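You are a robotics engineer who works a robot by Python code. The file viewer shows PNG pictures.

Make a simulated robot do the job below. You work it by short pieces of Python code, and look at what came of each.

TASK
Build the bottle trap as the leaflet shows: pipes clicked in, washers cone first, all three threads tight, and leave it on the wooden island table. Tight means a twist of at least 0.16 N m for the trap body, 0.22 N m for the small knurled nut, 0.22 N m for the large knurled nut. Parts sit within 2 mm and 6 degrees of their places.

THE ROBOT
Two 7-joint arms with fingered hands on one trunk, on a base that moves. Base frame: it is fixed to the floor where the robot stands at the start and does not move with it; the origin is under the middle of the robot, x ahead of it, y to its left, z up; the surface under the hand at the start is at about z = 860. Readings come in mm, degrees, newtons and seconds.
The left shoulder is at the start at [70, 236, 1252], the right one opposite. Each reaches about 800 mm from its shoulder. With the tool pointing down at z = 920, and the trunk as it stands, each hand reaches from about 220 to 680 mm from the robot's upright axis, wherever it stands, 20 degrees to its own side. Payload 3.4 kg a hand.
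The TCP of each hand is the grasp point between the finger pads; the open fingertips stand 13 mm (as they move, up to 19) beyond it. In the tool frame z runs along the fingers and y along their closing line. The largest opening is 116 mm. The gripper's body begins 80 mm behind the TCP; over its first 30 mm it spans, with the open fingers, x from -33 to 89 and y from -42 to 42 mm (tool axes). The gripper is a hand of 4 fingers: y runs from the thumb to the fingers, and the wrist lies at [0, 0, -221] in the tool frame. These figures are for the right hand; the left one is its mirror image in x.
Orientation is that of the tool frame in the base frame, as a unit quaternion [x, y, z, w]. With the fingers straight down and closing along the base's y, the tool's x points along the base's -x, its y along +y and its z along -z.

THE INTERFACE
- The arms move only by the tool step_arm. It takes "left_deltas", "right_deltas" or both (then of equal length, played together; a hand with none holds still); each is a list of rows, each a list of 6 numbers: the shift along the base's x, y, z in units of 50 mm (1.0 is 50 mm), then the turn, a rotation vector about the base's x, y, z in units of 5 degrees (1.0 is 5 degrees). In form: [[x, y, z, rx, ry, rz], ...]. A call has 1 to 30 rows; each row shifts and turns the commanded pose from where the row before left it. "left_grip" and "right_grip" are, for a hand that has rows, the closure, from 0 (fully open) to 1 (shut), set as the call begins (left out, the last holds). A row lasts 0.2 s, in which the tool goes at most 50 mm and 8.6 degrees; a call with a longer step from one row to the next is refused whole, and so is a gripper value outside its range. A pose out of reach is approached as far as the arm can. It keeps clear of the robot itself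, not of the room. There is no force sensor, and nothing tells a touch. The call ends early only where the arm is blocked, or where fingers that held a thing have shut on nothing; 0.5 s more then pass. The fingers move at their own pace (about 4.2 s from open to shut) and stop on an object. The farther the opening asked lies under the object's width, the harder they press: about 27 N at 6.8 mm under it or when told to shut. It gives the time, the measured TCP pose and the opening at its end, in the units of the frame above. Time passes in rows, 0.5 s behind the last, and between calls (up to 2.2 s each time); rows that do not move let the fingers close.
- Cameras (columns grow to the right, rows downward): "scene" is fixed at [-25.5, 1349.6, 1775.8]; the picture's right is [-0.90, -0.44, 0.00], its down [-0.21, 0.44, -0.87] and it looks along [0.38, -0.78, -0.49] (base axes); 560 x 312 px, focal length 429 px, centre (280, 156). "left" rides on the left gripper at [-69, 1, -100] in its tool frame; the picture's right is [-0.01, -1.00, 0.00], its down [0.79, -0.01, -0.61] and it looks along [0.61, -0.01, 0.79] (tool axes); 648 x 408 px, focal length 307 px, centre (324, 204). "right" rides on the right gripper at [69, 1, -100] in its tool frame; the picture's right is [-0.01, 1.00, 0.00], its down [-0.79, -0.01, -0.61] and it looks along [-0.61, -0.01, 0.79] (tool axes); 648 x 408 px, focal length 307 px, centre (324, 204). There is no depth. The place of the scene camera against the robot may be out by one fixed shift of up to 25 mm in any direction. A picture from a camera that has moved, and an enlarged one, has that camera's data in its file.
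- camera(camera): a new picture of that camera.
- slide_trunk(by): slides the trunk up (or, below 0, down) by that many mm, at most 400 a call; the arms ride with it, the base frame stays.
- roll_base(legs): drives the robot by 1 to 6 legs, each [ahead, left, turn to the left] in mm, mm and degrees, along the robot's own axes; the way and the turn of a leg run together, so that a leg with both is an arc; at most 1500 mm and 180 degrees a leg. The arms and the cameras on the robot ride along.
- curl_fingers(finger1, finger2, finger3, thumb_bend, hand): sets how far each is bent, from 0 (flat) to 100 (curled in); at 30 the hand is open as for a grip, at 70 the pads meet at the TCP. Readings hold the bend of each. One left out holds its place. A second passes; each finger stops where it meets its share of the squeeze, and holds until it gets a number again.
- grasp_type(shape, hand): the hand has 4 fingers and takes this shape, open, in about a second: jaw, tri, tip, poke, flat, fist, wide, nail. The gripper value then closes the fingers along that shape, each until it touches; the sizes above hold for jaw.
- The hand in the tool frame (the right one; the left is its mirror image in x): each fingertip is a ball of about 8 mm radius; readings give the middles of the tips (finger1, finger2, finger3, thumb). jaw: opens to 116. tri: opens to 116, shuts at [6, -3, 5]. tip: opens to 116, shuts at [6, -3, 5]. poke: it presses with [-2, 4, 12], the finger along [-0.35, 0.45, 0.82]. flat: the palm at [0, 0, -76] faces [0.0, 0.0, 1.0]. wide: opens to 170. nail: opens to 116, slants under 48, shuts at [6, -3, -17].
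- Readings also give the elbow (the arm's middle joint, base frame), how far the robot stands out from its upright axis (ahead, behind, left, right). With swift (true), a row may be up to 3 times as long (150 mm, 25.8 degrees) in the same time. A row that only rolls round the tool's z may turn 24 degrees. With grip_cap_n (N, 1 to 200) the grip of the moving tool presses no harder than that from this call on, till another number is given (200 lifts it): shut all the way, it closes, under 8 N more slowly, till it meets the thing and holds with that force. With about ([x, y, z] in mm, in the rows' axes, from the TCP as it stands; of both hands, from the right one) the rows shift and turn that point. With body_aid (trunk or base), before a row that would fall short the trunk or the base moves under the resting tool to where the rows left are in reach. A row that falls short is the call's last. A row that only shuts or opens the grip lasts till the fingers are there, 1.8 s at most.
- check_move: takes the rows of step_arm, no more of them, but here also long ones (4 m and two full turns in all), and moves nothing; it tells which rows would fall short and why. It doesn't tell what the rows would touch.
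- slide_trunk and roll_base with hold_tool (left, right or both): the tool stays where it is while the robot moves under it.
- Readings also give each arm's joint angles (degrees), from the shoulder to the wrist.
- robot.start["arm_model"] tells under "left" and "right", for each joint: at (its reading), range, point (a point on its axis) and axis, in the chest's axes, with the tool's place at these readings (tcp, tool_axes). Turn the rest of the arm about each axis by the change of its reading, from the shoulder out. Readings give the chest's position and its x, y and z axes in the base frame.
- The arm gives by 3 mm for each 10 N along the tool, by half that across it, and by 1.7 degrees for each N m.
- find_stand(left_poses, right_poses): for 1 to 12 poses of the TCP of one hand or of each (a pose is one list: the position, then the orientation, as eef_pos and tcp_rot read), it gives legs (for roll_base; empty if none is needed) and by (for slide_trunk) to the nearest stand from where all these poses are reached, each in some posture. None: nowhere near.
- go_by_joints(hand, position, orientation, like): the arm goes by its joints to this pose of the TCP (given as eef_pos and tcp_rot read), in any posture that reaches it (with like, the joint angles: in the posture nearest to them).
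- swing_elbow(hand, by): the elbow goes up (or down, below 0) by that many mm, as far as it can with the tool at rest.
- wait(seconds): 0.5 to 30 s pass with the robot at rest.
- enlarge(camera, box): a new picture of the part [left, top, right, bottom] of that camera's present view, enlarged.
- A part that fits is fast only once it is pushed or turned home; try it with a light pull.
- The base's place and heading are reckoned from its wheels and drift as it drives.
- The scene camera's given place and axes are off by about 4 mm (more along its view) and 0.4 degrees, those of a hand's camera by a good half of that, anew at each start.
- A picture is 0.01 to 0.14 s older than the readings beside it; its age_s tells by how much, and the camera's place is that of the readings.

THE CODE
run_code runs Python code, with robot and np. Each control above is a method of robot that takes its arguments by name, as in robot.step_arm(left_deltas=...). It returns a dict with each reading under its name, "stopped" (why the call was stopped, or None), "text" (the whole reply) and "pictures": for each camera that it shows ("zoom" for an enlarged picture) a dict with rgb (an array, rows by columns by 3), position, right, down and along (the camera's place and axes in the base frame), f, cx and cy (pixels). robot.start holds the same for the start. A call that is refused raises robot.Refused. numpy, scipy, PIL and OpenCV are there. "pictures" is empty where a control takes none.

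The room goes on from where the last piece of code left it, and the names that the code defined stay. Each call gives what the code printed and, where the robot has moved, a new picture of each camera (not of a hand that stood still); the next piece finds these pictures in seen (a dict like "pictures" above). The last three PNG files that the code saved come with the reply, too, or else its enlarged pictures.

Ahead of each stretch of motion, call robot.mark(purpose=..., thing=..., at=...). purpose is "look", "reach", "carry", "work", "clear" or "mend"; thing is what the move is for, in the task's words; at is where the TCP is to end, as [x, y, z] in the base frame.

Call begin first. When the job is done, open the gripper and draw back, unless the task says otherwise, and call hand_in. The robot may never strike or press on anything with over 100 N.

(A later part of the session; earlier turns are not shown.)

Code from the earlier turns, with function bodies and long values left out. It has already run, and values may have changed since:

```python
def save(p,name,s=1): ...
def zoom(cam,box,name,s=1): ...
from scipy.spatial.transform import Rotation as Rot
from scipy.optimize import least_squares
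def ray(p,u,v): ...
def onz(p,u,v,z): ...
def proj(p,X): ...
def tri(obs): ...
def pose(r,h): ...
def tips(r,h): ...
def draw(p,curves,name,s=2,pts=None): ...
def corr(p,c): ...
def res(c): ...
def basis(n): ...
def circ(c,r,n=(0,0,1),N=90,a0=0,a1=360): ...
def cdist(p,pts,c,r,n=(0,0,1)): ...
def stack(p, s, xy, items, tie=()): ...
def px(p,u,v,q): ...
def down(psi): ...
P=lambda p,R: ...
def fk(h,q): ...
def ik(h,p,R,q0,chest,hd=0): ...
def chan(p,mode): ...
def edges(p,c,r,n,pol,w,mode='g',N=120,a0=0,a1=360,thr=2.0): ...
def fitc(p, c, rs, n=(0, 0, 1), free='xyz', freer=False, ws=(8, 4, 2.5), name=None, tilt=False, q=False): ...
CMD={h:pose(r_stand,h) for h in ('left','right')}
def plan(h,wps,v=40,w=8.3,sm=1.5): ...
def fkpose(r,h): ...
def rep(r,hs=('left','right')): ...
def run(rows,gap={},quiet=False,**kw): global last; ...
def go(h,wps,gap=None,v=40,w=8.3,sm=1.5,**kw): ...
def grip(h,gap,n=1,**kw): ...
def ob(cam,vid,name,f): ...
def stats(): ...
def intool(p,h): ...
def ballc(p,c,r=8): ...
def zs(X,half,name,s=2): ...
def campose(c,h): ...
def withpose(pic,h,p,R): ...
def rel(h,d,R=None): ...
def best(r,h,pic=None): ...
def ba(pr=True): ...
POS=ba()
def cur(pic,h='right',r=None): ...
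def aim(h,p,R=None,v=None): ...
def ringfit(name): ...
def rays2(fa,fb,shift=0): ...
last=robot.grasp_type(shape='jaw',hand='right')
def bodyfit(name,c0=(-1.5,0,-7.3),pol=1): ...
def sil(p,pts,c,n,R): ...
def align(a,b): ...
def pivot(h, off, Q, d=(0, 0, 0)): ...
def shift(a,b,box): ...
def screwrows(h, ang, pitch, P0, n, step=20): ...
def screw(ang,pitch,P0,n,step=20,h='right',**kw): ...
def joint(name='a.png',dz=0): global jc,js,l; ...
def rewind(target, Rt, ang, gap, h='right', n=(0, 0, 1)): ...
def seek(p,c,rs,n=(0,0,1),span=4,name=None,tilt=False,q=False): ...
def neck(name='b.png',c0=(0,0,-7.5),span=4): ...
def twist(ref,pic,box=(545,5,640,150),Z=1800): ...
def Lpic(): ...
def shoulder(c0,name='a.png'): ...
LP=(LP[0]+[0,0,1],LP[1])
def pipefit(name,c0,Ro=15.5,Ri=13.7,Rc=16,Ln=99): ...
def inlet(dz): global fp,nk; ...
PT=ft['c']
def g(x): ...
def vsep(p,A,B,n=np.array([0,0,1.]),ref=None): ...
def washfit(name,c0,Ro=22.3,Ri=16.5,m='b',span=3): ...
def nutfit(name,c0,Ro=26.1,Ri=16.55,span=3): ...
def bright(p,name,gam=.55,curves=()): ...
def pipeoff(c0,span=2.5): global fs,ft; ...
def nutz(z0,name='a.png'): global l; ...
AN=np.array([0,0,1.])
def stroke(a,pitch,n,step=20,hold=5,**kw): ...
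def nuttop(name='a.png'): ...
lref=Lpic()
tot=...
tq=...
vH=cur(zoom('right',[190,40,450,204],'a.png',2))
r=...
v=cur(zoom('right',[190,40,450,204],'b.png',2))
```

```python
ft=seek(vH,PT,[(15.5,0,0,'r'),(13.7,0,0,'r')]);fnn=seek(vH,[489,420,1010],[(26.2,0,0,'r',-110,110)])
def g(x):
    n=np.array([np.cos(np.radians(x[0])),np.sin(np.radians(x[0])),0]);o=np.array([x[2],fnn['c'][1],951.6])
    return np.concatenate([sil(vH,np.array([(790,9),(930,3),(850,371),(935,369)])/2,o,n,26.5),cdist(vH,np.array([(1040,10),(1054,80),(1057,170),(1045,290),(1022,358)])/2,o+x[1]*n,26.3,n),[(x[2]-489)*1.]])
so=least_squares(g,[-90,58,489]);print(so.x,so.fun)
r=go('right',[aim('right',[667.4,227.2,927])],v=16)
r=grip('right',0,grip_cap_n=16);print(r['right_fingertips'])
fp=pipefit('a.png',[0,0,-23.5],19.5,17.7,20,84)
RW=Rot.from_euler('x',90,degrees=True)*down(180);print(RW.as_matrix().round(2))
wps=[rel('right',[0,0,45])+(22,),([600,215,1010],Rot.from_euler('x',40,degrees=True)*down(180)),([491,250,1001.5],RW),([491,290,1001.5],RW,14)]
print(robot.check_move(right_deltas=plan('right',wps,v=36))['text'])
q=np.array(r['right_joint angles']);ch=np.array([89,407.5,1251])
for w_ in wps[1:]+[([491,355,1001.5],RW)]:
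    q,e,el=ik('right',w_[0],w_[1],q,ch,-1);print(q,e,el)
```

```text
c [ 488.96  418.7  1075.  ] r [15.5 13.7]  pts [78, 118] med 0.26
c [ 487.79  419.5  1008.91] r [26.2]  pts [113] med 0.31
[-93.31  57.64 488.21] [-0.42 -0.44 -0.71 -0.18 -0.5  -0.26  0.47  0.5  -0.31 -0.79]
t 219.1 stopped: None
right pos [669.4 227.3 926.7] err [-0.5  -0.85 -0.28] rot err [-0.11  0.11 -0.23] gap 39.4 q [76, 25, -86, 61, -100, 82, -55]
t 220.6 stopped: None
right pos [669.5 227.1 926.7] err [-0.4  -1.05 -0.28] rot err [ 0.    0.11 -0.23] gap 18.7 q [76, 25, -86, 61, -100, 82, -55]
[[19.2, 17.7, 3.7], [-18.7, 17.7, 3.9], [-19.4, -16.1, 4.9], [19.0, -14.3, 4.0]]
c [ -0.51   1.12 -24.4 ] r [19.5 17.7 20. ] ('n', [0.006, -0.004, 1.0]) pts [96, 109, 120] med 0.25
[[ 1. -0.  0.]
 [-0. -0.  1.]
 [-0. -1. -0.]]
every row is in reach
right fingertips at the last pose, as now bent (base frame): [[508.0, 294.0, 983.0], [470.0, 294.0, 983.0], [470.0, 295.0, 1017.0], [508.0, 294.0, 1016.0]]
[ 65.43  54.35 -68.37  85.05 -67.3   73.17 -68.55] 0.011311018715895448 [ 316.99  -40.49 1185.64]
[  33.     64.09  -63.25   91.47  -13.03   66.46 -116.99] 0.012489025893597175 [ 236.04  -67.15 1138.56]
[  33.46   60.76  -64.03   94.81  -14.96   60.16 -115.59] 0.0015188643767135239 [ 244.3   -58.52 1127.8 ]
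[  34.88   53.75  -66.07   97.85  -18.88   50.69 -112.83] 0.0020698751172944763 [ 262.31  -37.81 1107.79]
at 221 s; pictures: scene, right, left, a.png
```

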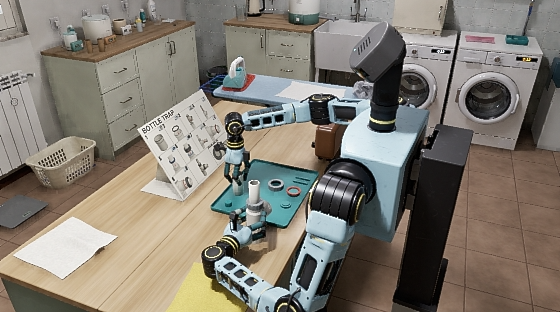

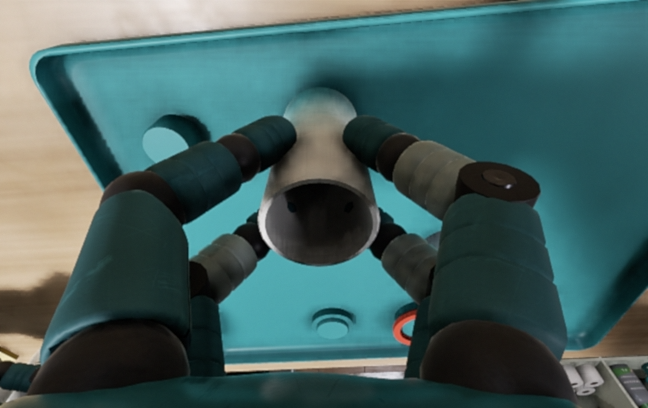

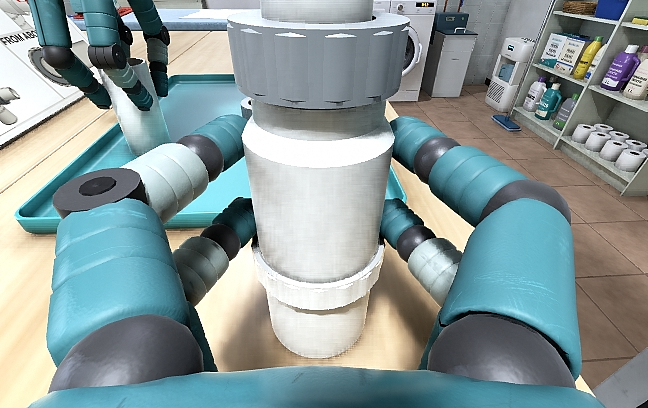

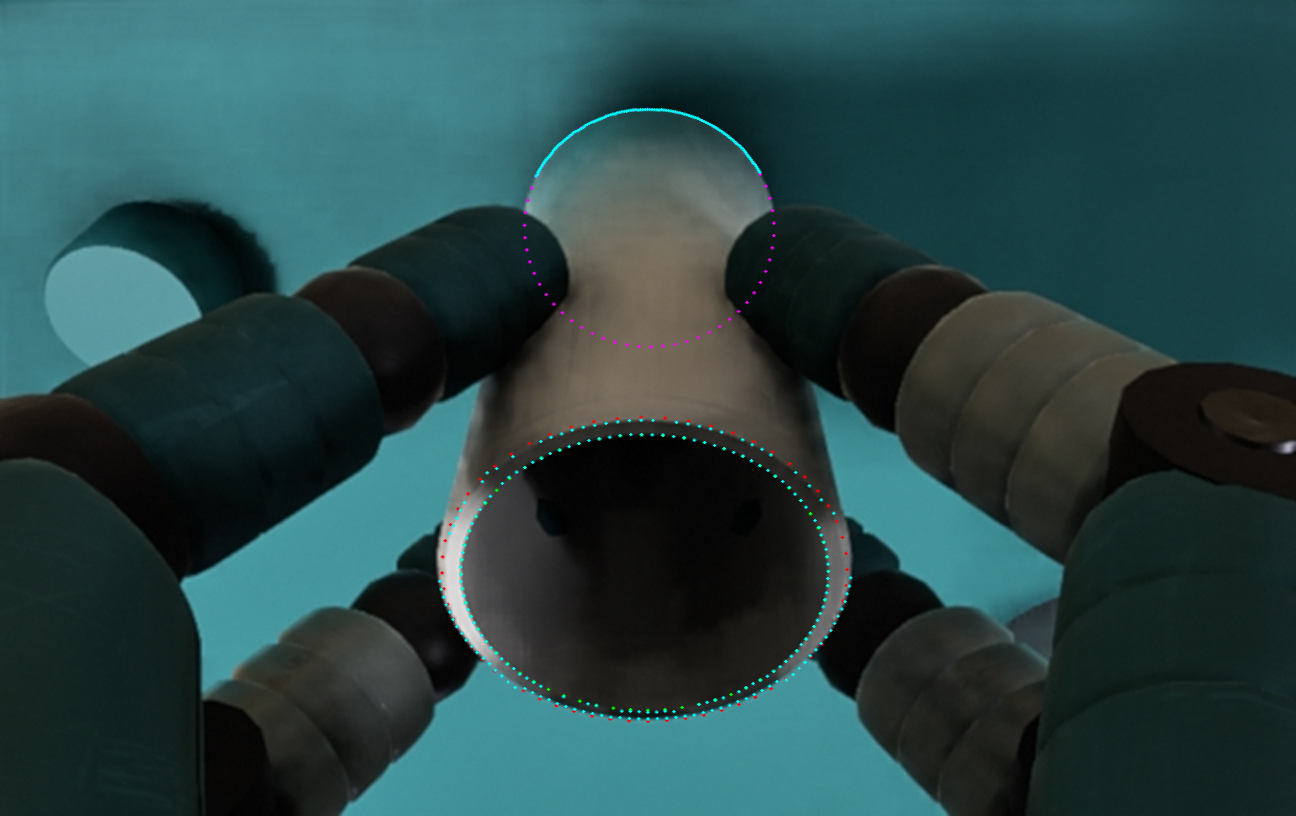

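```python
for c in ['scene','left','right']:
    save(robot.camera(camera=c)['pictures'][c],c+'.png',2)
print(last['text'])
```

```text
time: 220.6
left_eef_pos: [488.4, 423.7, 951.8]
left_tcp_rot: [-0.5, -0.501, 0.501, -0.497]
left_finger_gap: 47.5
left_shape: jaw
left_bend: [54.0, 54.0, 55.0, 54.0]
left_fingertips: [[-19.1, 32.2, 5.1], [19.6, 32.1, 4.0], [18.9, -30.7, 4.1], [-18.8, -30.3, 3.6]]
left_joint angles: [2.0, 21.3, -18.6, 91.7, 111.8, -71.2, -3.2]
left_elbow: [196.1, 731.4, 998.8]
right_eef_pos: [669.5, 227.1, 926.7]
right_tcp_rot: [1.0, -0.002, -0.001, 0.0]
right_finger_gap: 18.7
right_shape: jaw
right_bend: [64.0, 63.0, 65.0, 64.0]
right_fingertips: [[19.2, 17.7, 3.7], [-18.7, 17.7, 3.9], [-19.4, -16.1, 4.9], [19.0, -14.3, 4.0]]
right_joint angles: [76.4, 24.8, -85.9, 60.7, -100.1, 82.5, -54.7]
right_elbow: [405.3, 76.4, 1192.3]
right joints allow a turn about the tool's z of: [230.0, -110.0]
trunk travel left (down, up): [-758.0, 182.0]
robot x, y, heading: [85.0, 411.2, -0.9]
stands out: [681.0, 263.0, 396.0, 392.0]
chest position: [89.8, 407.8, 1252.5]
chest axes: [[0.9998, -0.0172, -0.0027], [0.0172, 0.9999, -0.0001], [0.0027, 0.0001, 1.0]]
at 221 s; pictures: scene.png, left.png, right.png
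```

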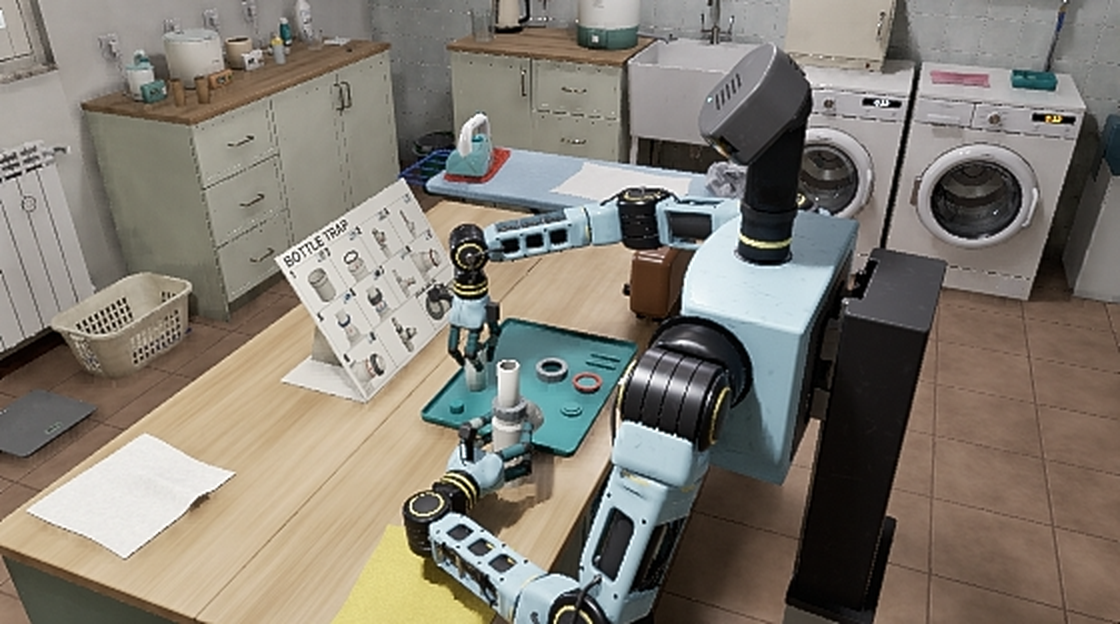

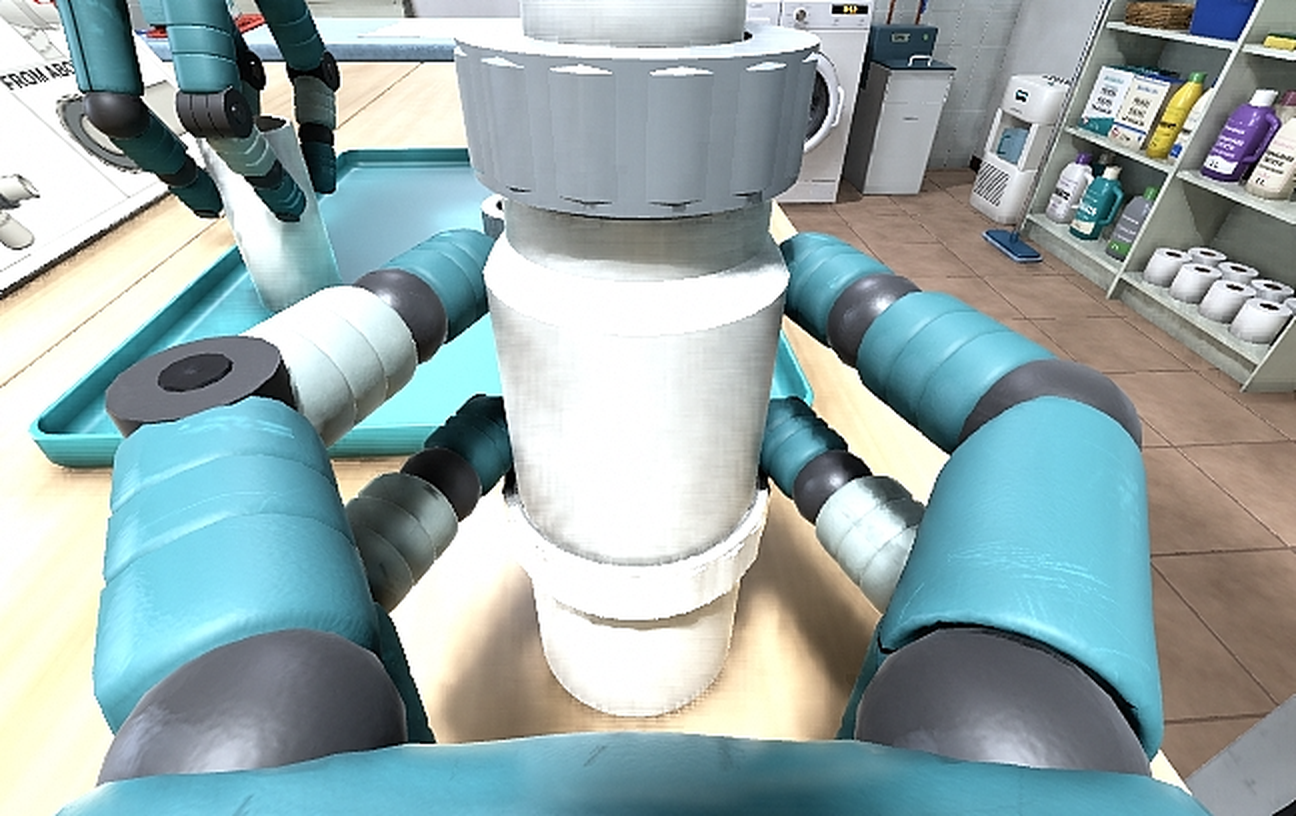

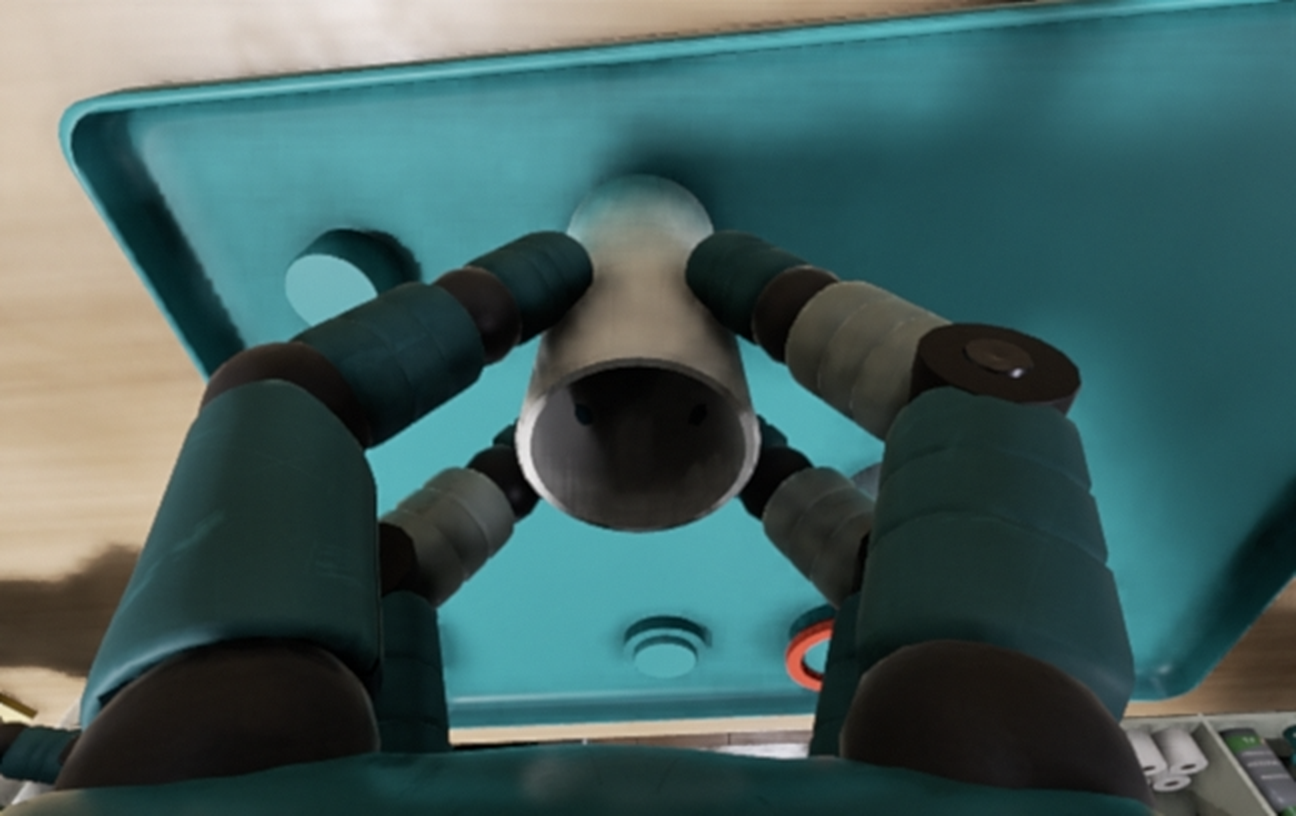

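```python
Lref0=Lpic(); LP0=LP; LC0=CMD['left']
Rx=lambda a:Rot.from_euler('x',a,degrees=True); Rz=lambda a:Rot.from_euler('z',a,degrees=True); Ry=lambda a:Rot.from_euler('y',a,degrees=True)
wps=[rel('right',[0,0,45])+(22,),([600,215,1010],Rx(40)*down(180)),([490.5,250,1001.5],RW),([490.5,284,1001.5],RW,14)]
rr=plan('right',wps)
lr=[[0.]*6]*6+plan('left',[rel('left',[0,0,12])+(8,),pivot('left',[0,-5,0],Rz(3.3),[0,0,50])+(12,)])
print(len(rr),len(lr))
n=max(len(rr),len(lr))
print(robot.check_move(left_deltas=lr+[[0.]*6]*(n-len(lr)),right_deltas=rr+[[0.]*6]*(n-len(rr)))['text'][:400])
```

```text
17 13
every row is in reach
left fingertips at the last pose, as now bent (base frame): [[520.0, 420.0, 1021.0], [520.0, 421.0, 983.0], [457.0, 417.0, 983.0], [457.0, 417.0, 1021.0]]
right fingertips at the last pose, as now bent (base frame): [[507.0, 288.0, 983.0], [469.0, 288.0, 983.0], [469.0, 289.0, 1017.0], [507.0, 288.0, 1016.0]]
at 221 s; pictures: scene
```

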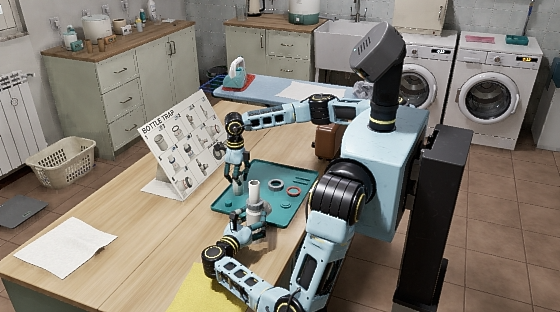

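```python
robot.mark(purpose='carry',thing='outlet pipe',at=[489,284,1001])
r=run({'right':rr,'left':lr})
```

```text
t 225.1 stopped: None
right pos [ 489.8  283.5 1002. ] err [-0.7 -0.5  0.5] rot err [-0.16  0.08 -0.08] gap 18.8 q [26, 60, -54, 96, -20, 62, -112]
left pos [ 489.   421.8 1002.2] err [-0.71 -3.19  1.7 ] rot err [-0.06 -0.06 -0.15] gap 47.5 q [-1, 24, -16, 104, 110, -66, 6]
at 225 s; pictures: scene, right, left
```

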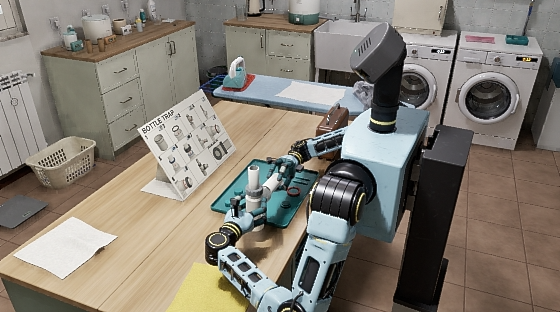

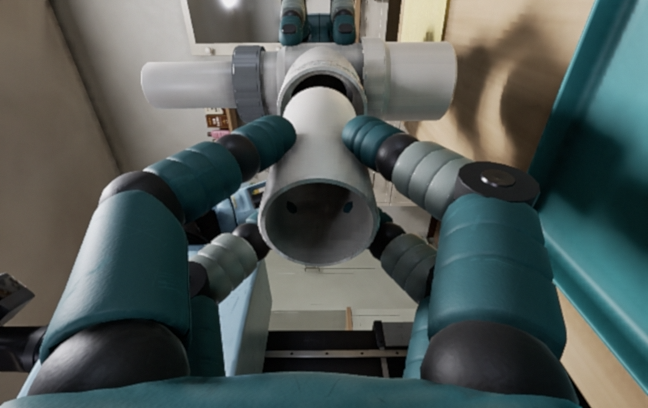

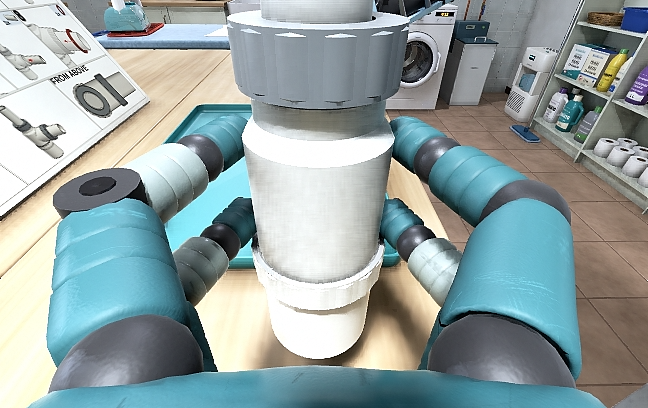

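```python
fp2=pipefit('a.png',fp['c'],19.5,17.7,20,84)
print(fp['c'],fp['n'])
v=intool(zoom('right',[250,35,400,130],'b.png',2),'right'); bright(v,'b.png',.8)
s=zs(np.array([488,370,1001.]),30,'c.png')
Lref1=Lpic(); print(shift(Lref0,Lref1,(520,40,760,240)))
print(best(last,'right',seen['right']),best(last,'left',seen['left']))
```

```text
c [ -0.29   1.13 -24.54] r [19.5 17.7 20. ] ('n', [0.005, -0.009, 1.0]) pts [93, 115, 120] med 0.23
[ -0.51   1.12 -24.4 ] [ 0.01 -0.    1.  ]
[0.03 0.05 0.98]
(array([ 489.37,  283.86, 1001.68]), Rotation.from_matrix(array([[ 1., -0.,  0.],
                            [-0., -0.,  1.],
                            [-0., -1., -0.]]))) (array([ 489.08,  422.7 , 1002.75]), Rotation.from_matrix(array([[ 0.  ,  1.  ,  0.06],
                            [-0.  ,  0.06, -1.  ],
                            [-1.  ,  0.  ,  0.  ]])))
at 225 s; pictures: a.png, b.png, c.png
```

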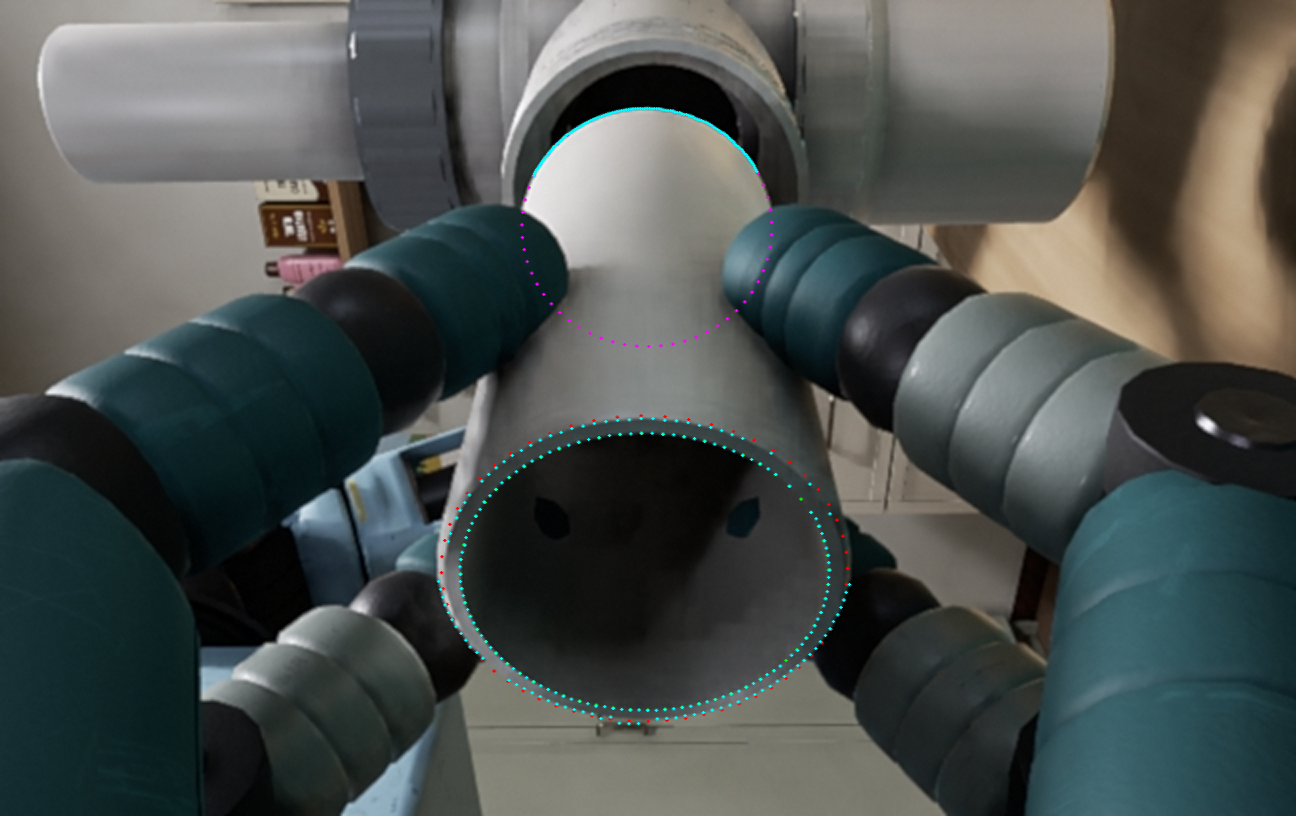

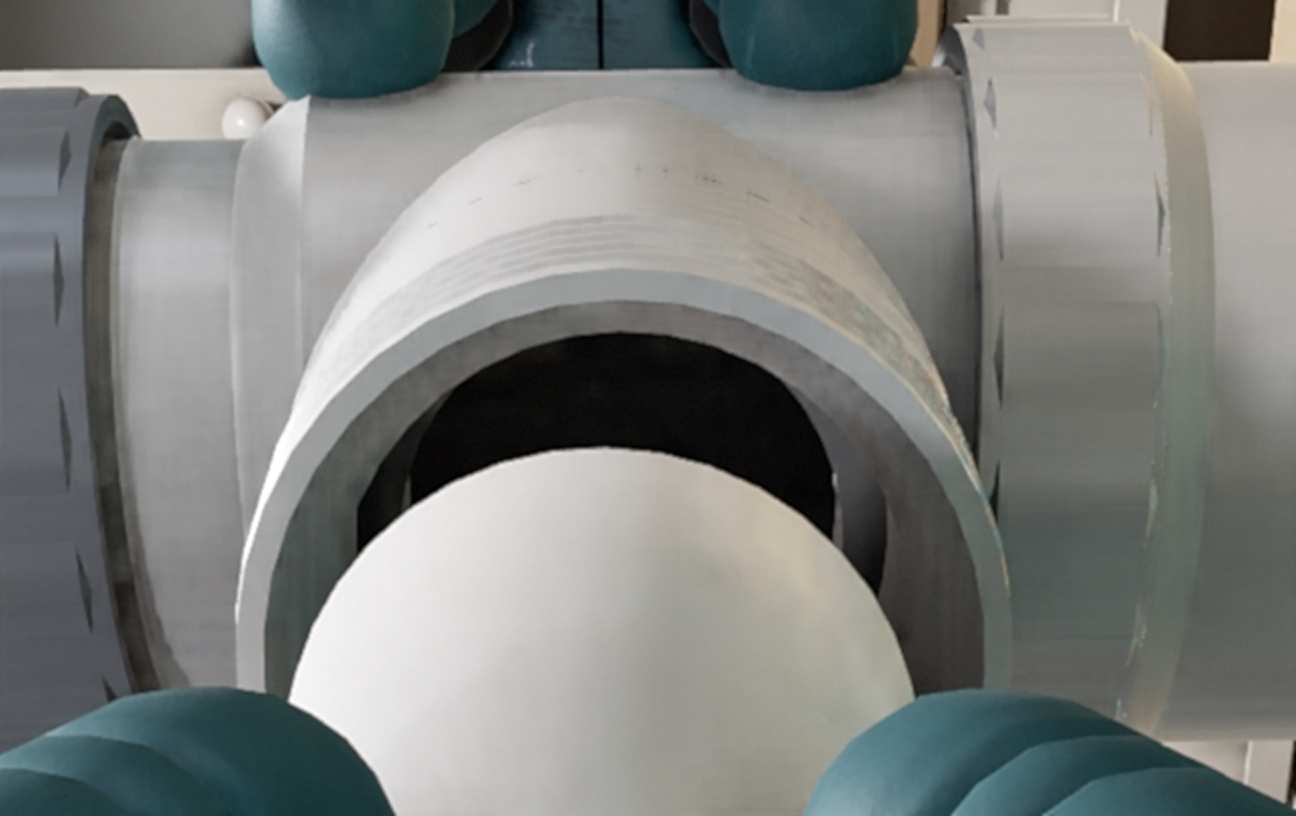

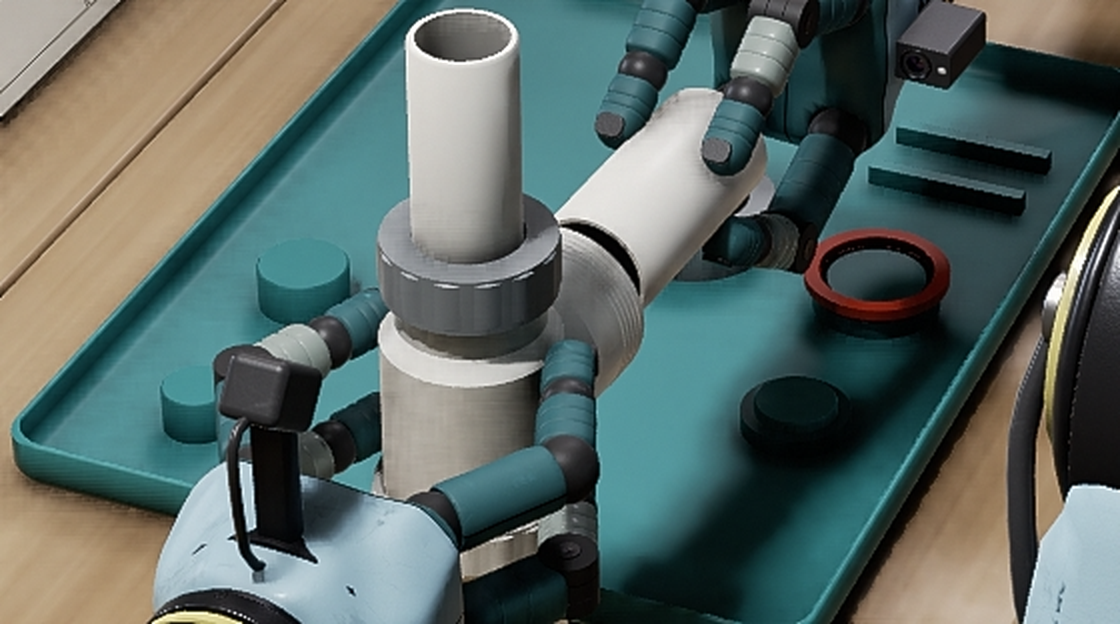

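```python
print(basis([0,0,1]))
# hand-picked points (in the 2x picture)
outer=np.array([(238,680),(241,610),(262,520),(300,445),(370,366),(470,300),(560,273),(625,268),(700,276),(800,314),(890,385),(960,480),(1000,570),(1011,670)])/2
inner=np.array([(265,680),(268,610),(290,530),(340,440),(410,372),(500,322),(570,304),(625,301),(700,309),(790,345),(870,408),(940,500),(975,580),(985,670)])/2
def f(x): return np.concatenate([cdist(v,outer,x[:3],26.4,np.array([0,0,1.])),cdist(v,inner,x[:3],x[3],np.array([0,0,1.]))])
so=least_squares(f,[0,0,76,24.5]);print(so.x,np.abs(so.fun).mean())
fm=fitc(v,so.x[:3],[(26.4,0,0,'r',-80,80),(so.x[3],0,0,'r',-85,85)],ws=(2.5,2),name='b.png')
fm2=fitc(v,so.x[:3],[(26.4,0,0,'r',-80,80),(so.x[3],0,0,'r',-85,85)],ws=(2.5,2),tilt=True)
w=intool(zoom('right',[130,0,470,214],'a.png',2),'right');bright(w,'a.png',.8)
print('pipe tip',fp2['c']+84*fp2['n'])
```

```text
(array([1., 0., 0.]), array([0., 1., 0.]))
[-0.65  1.6  76.45 24.55] 1.222854161118964
c [-0.19  1.76 75.09] r [26.4  24.55]  pts [103, 120] med 0.21
c [-0.2   1.74 75.11] r [26.4  24.55] ('n', [-0.001, -0.012, 1.0]) pts [102, 120] med 0.21
pipe tip [ 0.13  0.39 59.45]
at 225 s; pictures: b.png, a.png
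```

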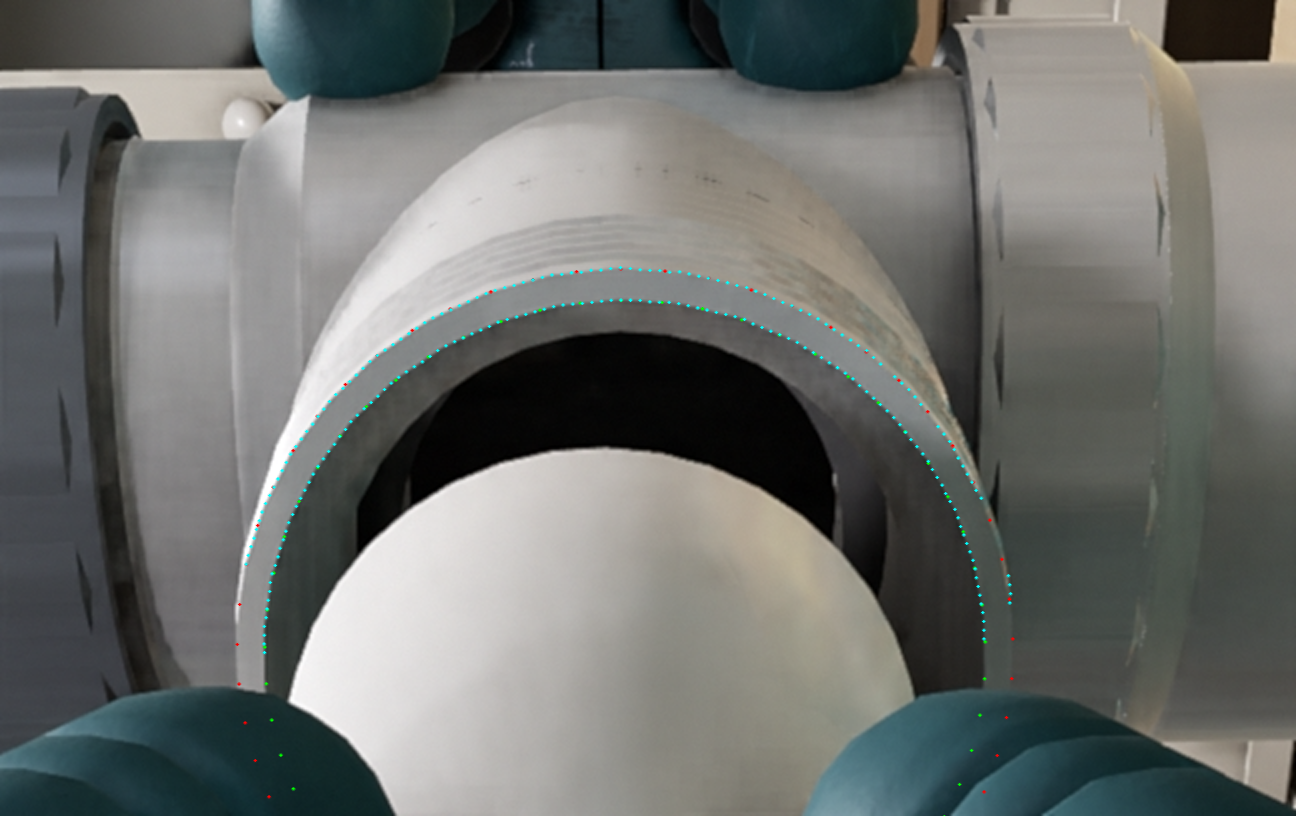

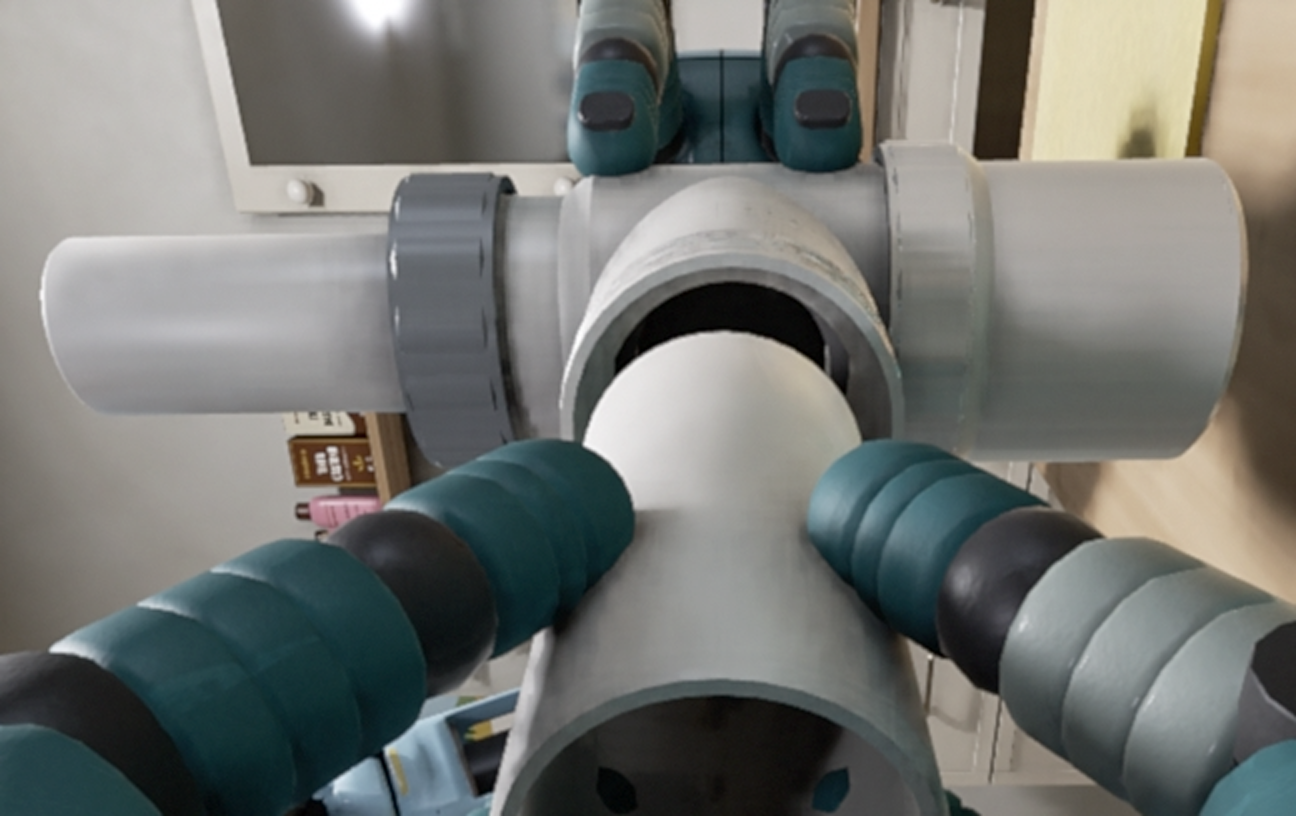

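```python
robot.mark(purpose='work',thing='outlet pipe',at=[489,325,1000.5])
Rpre=CMD['right']; mouth0=fm['c'].copy(); wref=w
r=go('right',[rel('right',[-0.3,9,-1.4])+(7,),rel('right',[-0.3,20,-1.35])+(5,),rel('right',[-0.3,41,-1.2])+(4,)])
fp3=pipefit('a.png',fp2['c'],19.5,17.7,20,84)
v=intool(zoom('right',[240,50,410,157],'b.png',2),'right'); bright(v,'b.png',.8,[circ([0.1,0.5,34.1],26.4),circ([0.1,0.5,34.1],24.55)])
s=zs(np.array([488,370,1001.]),30,'c.png')
```

```text
t 227.7 stopped: None
right pos [487.8 324.5 998.6] err [-2.4 -0.5 -1.7] rot err [-0.16 -0.   -0.16] gap 18.8 q [26, 56, -56, 98, -23, 56, -110]
c [ -1.71   1.07 -23.17] r [19.5 17.7 20. ] ('n', [-0.01, -0.009, 1.0]) pts [95, 100, 88] med 0.61
at 228 s; pictures: scene, right, left, a.png, b.png, c.png
```

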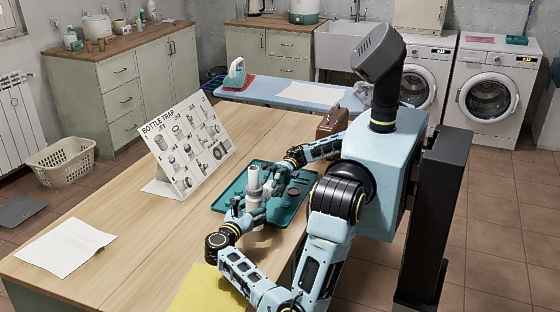

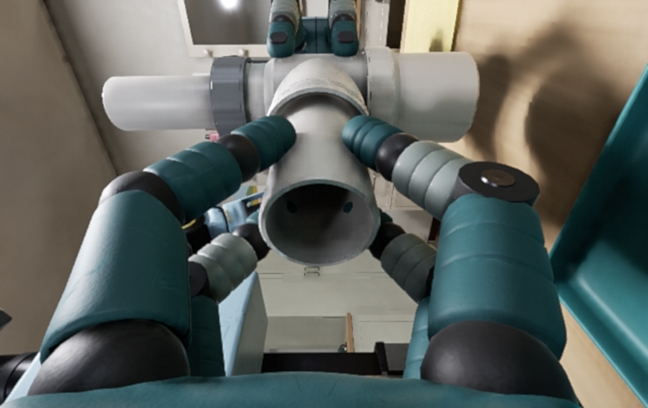

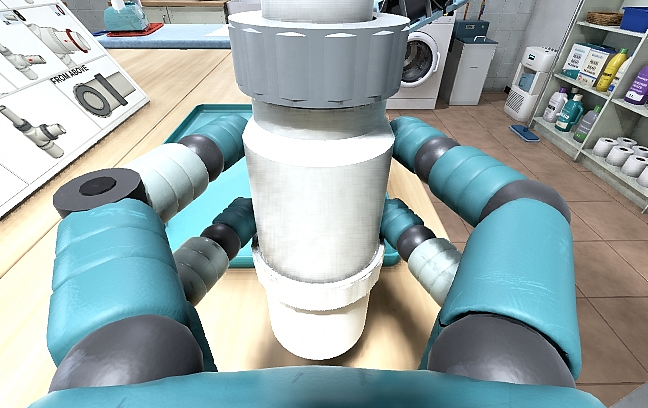

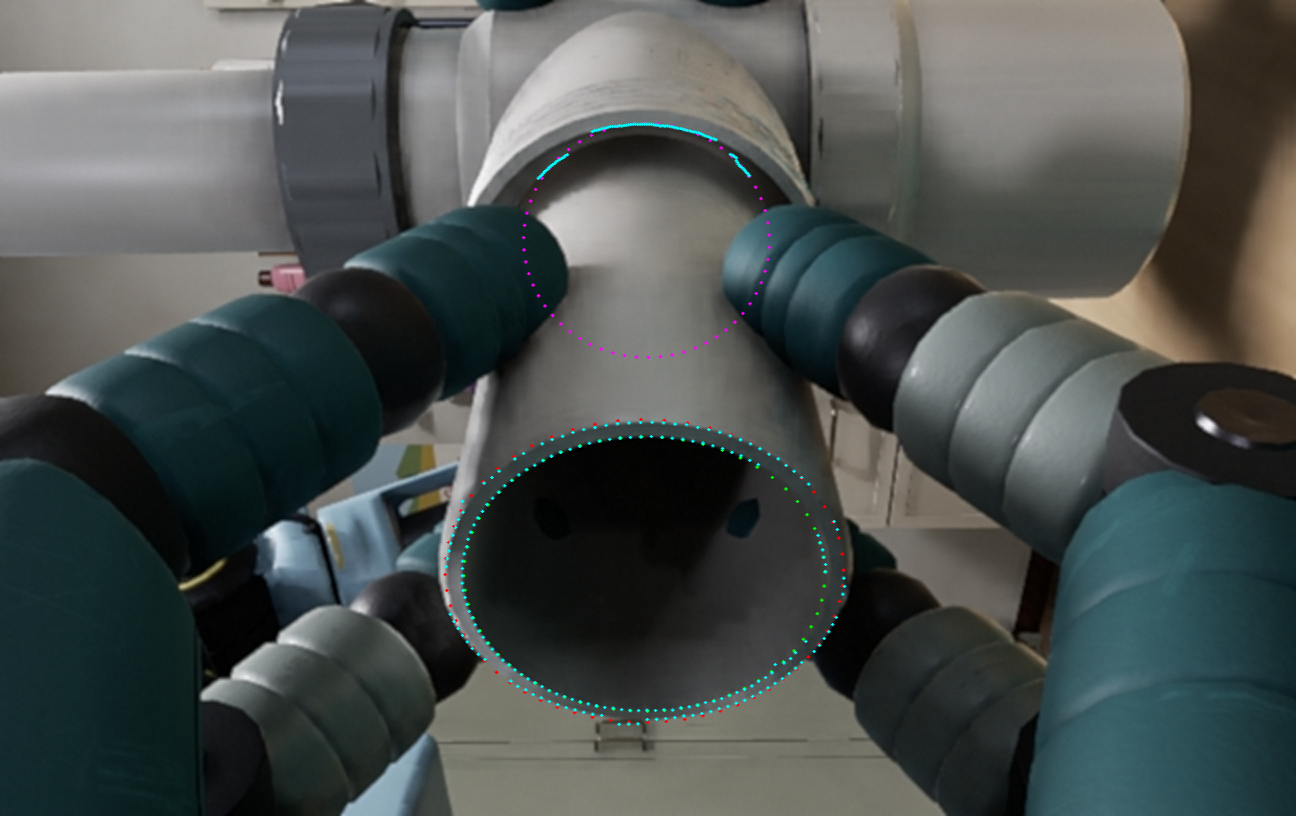

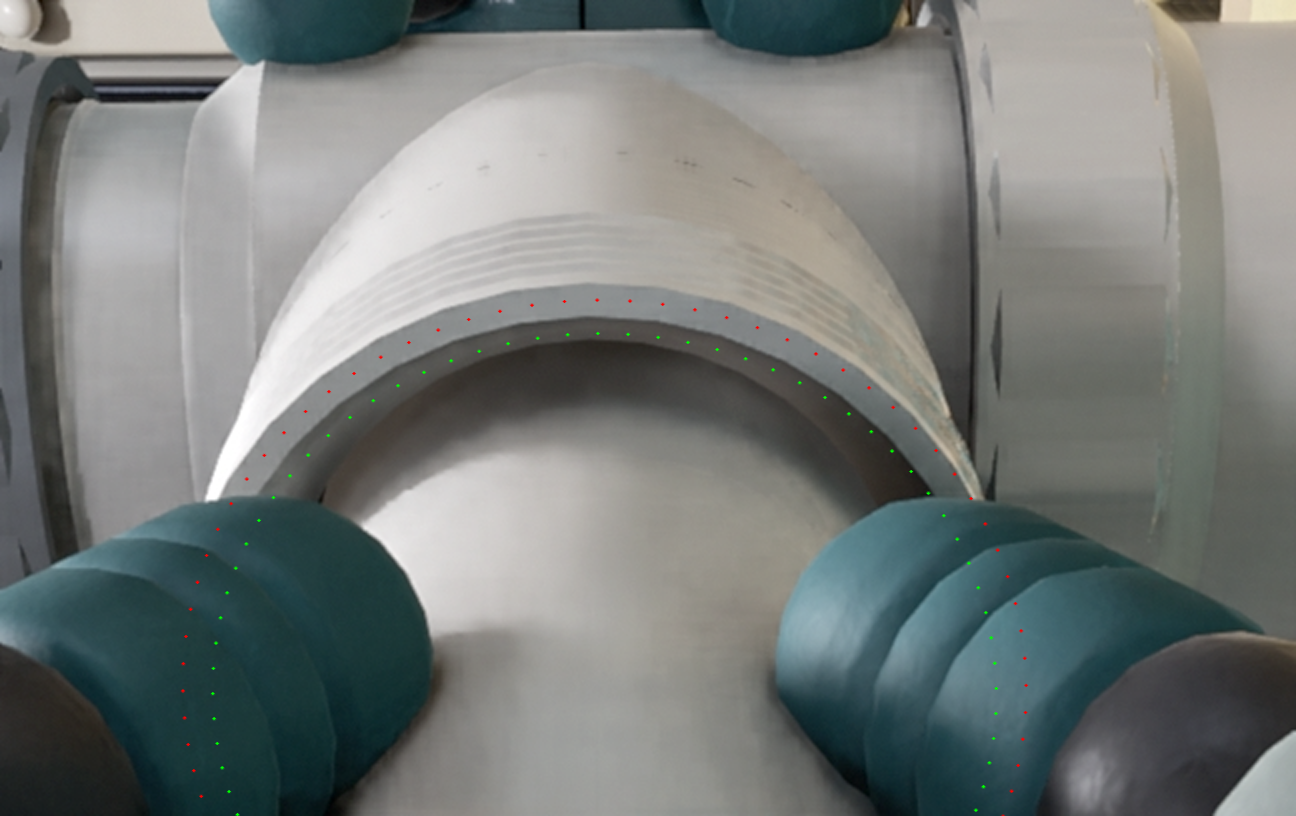

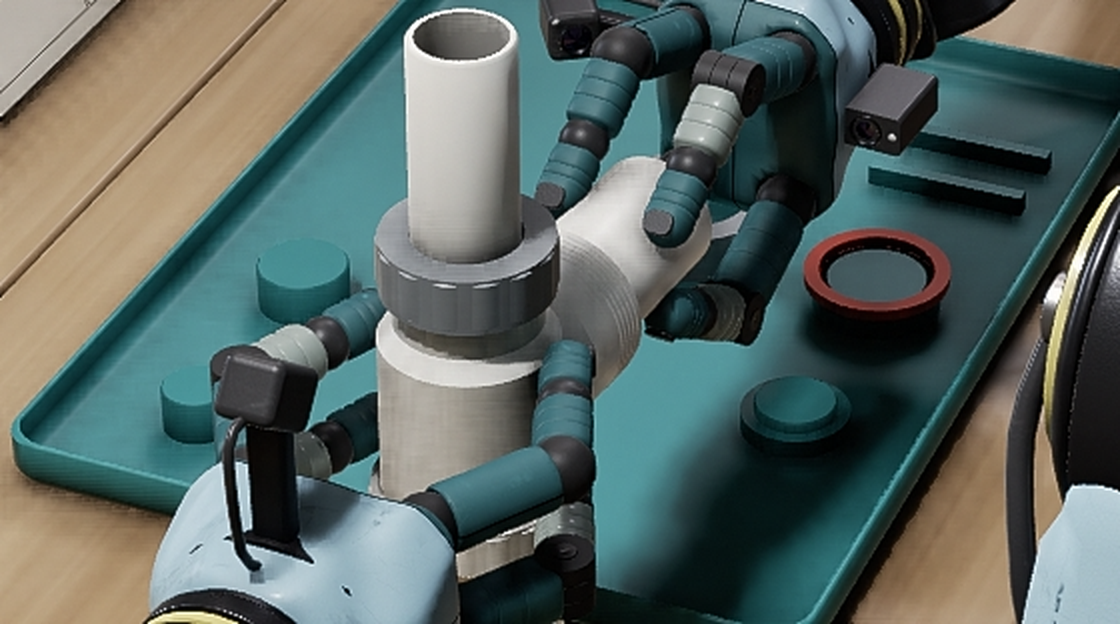

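```python
def endfit(c0,name=None,pic=None):
    v=pic or intool(zoom('right',[130,55,510,295],'a.png',2),'right')
    return seek(v,c0,[(19.5,0,0,'r'),(17.7,0,0,'r')],name=name,span=2)
def mouthfit(c0,name='b.png'):
    v=intool(zoom('right',[240,50,410,157],name,2),'right')
    return seek(v,c0,[(26.4,0,0,'r',-55,55),(24.55,0,0,'r',-55,55)],name=name,span=3)
e0=endfit(fp2['c'],pic=fp2['p']);e1=endfit(fp2['c'],'a.png',fp3['p'])
print(shift(fp2['p'],fp3['p'],(520,400,780,480)),shift(fp2['p'],fp3['p'],(560,670,730,716)))
m1=mouthfit([0.5,0.5,34.5])
m1b=fitc(m1['p'],[0.1,0.5,33.5],[(26.4,0,0,'r',-55,55),(24.55,0,0,'r',-55,55)],free='yz',ws=(5,3,2))
rep(last)
s1=s
```

```text
c [ -0.51   1.03 -24.3 ] r [19.5 17.7]  pts [97, 115] med 0.51
c [ -1.27   1.06 -23.72] r [19.5 17.7]  pts [92, 99] med 0.48
[0.98 1.72 0.99] [0.14 0.12 0.99]
c [ 0.87  0.13 34.56] r [26.4  24.55]  pts [120, 119] med 0.25
c [ 0.1   1.02 33.05] r [26.4  24.55]  pts [18, 60] med 0.49
t 227.7 stopped: None
left pos [ 489.   423.4 1002.5] err [-0.71 -1.59  2.  ] rot err [-0.06 -0.06 -0.38] gap 47.3 q [0, 24, -16, 104, 110, -66, 6]
right pos [487.8 324.5 998.6] err [-2.4 -0.5 -1.7] rot err [-0.16 -0.   -0.16] gap 18.8 q [26, 56, -56, 98, -23, 56, -110]
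at 228 s; pictures: a.png, b.png
```

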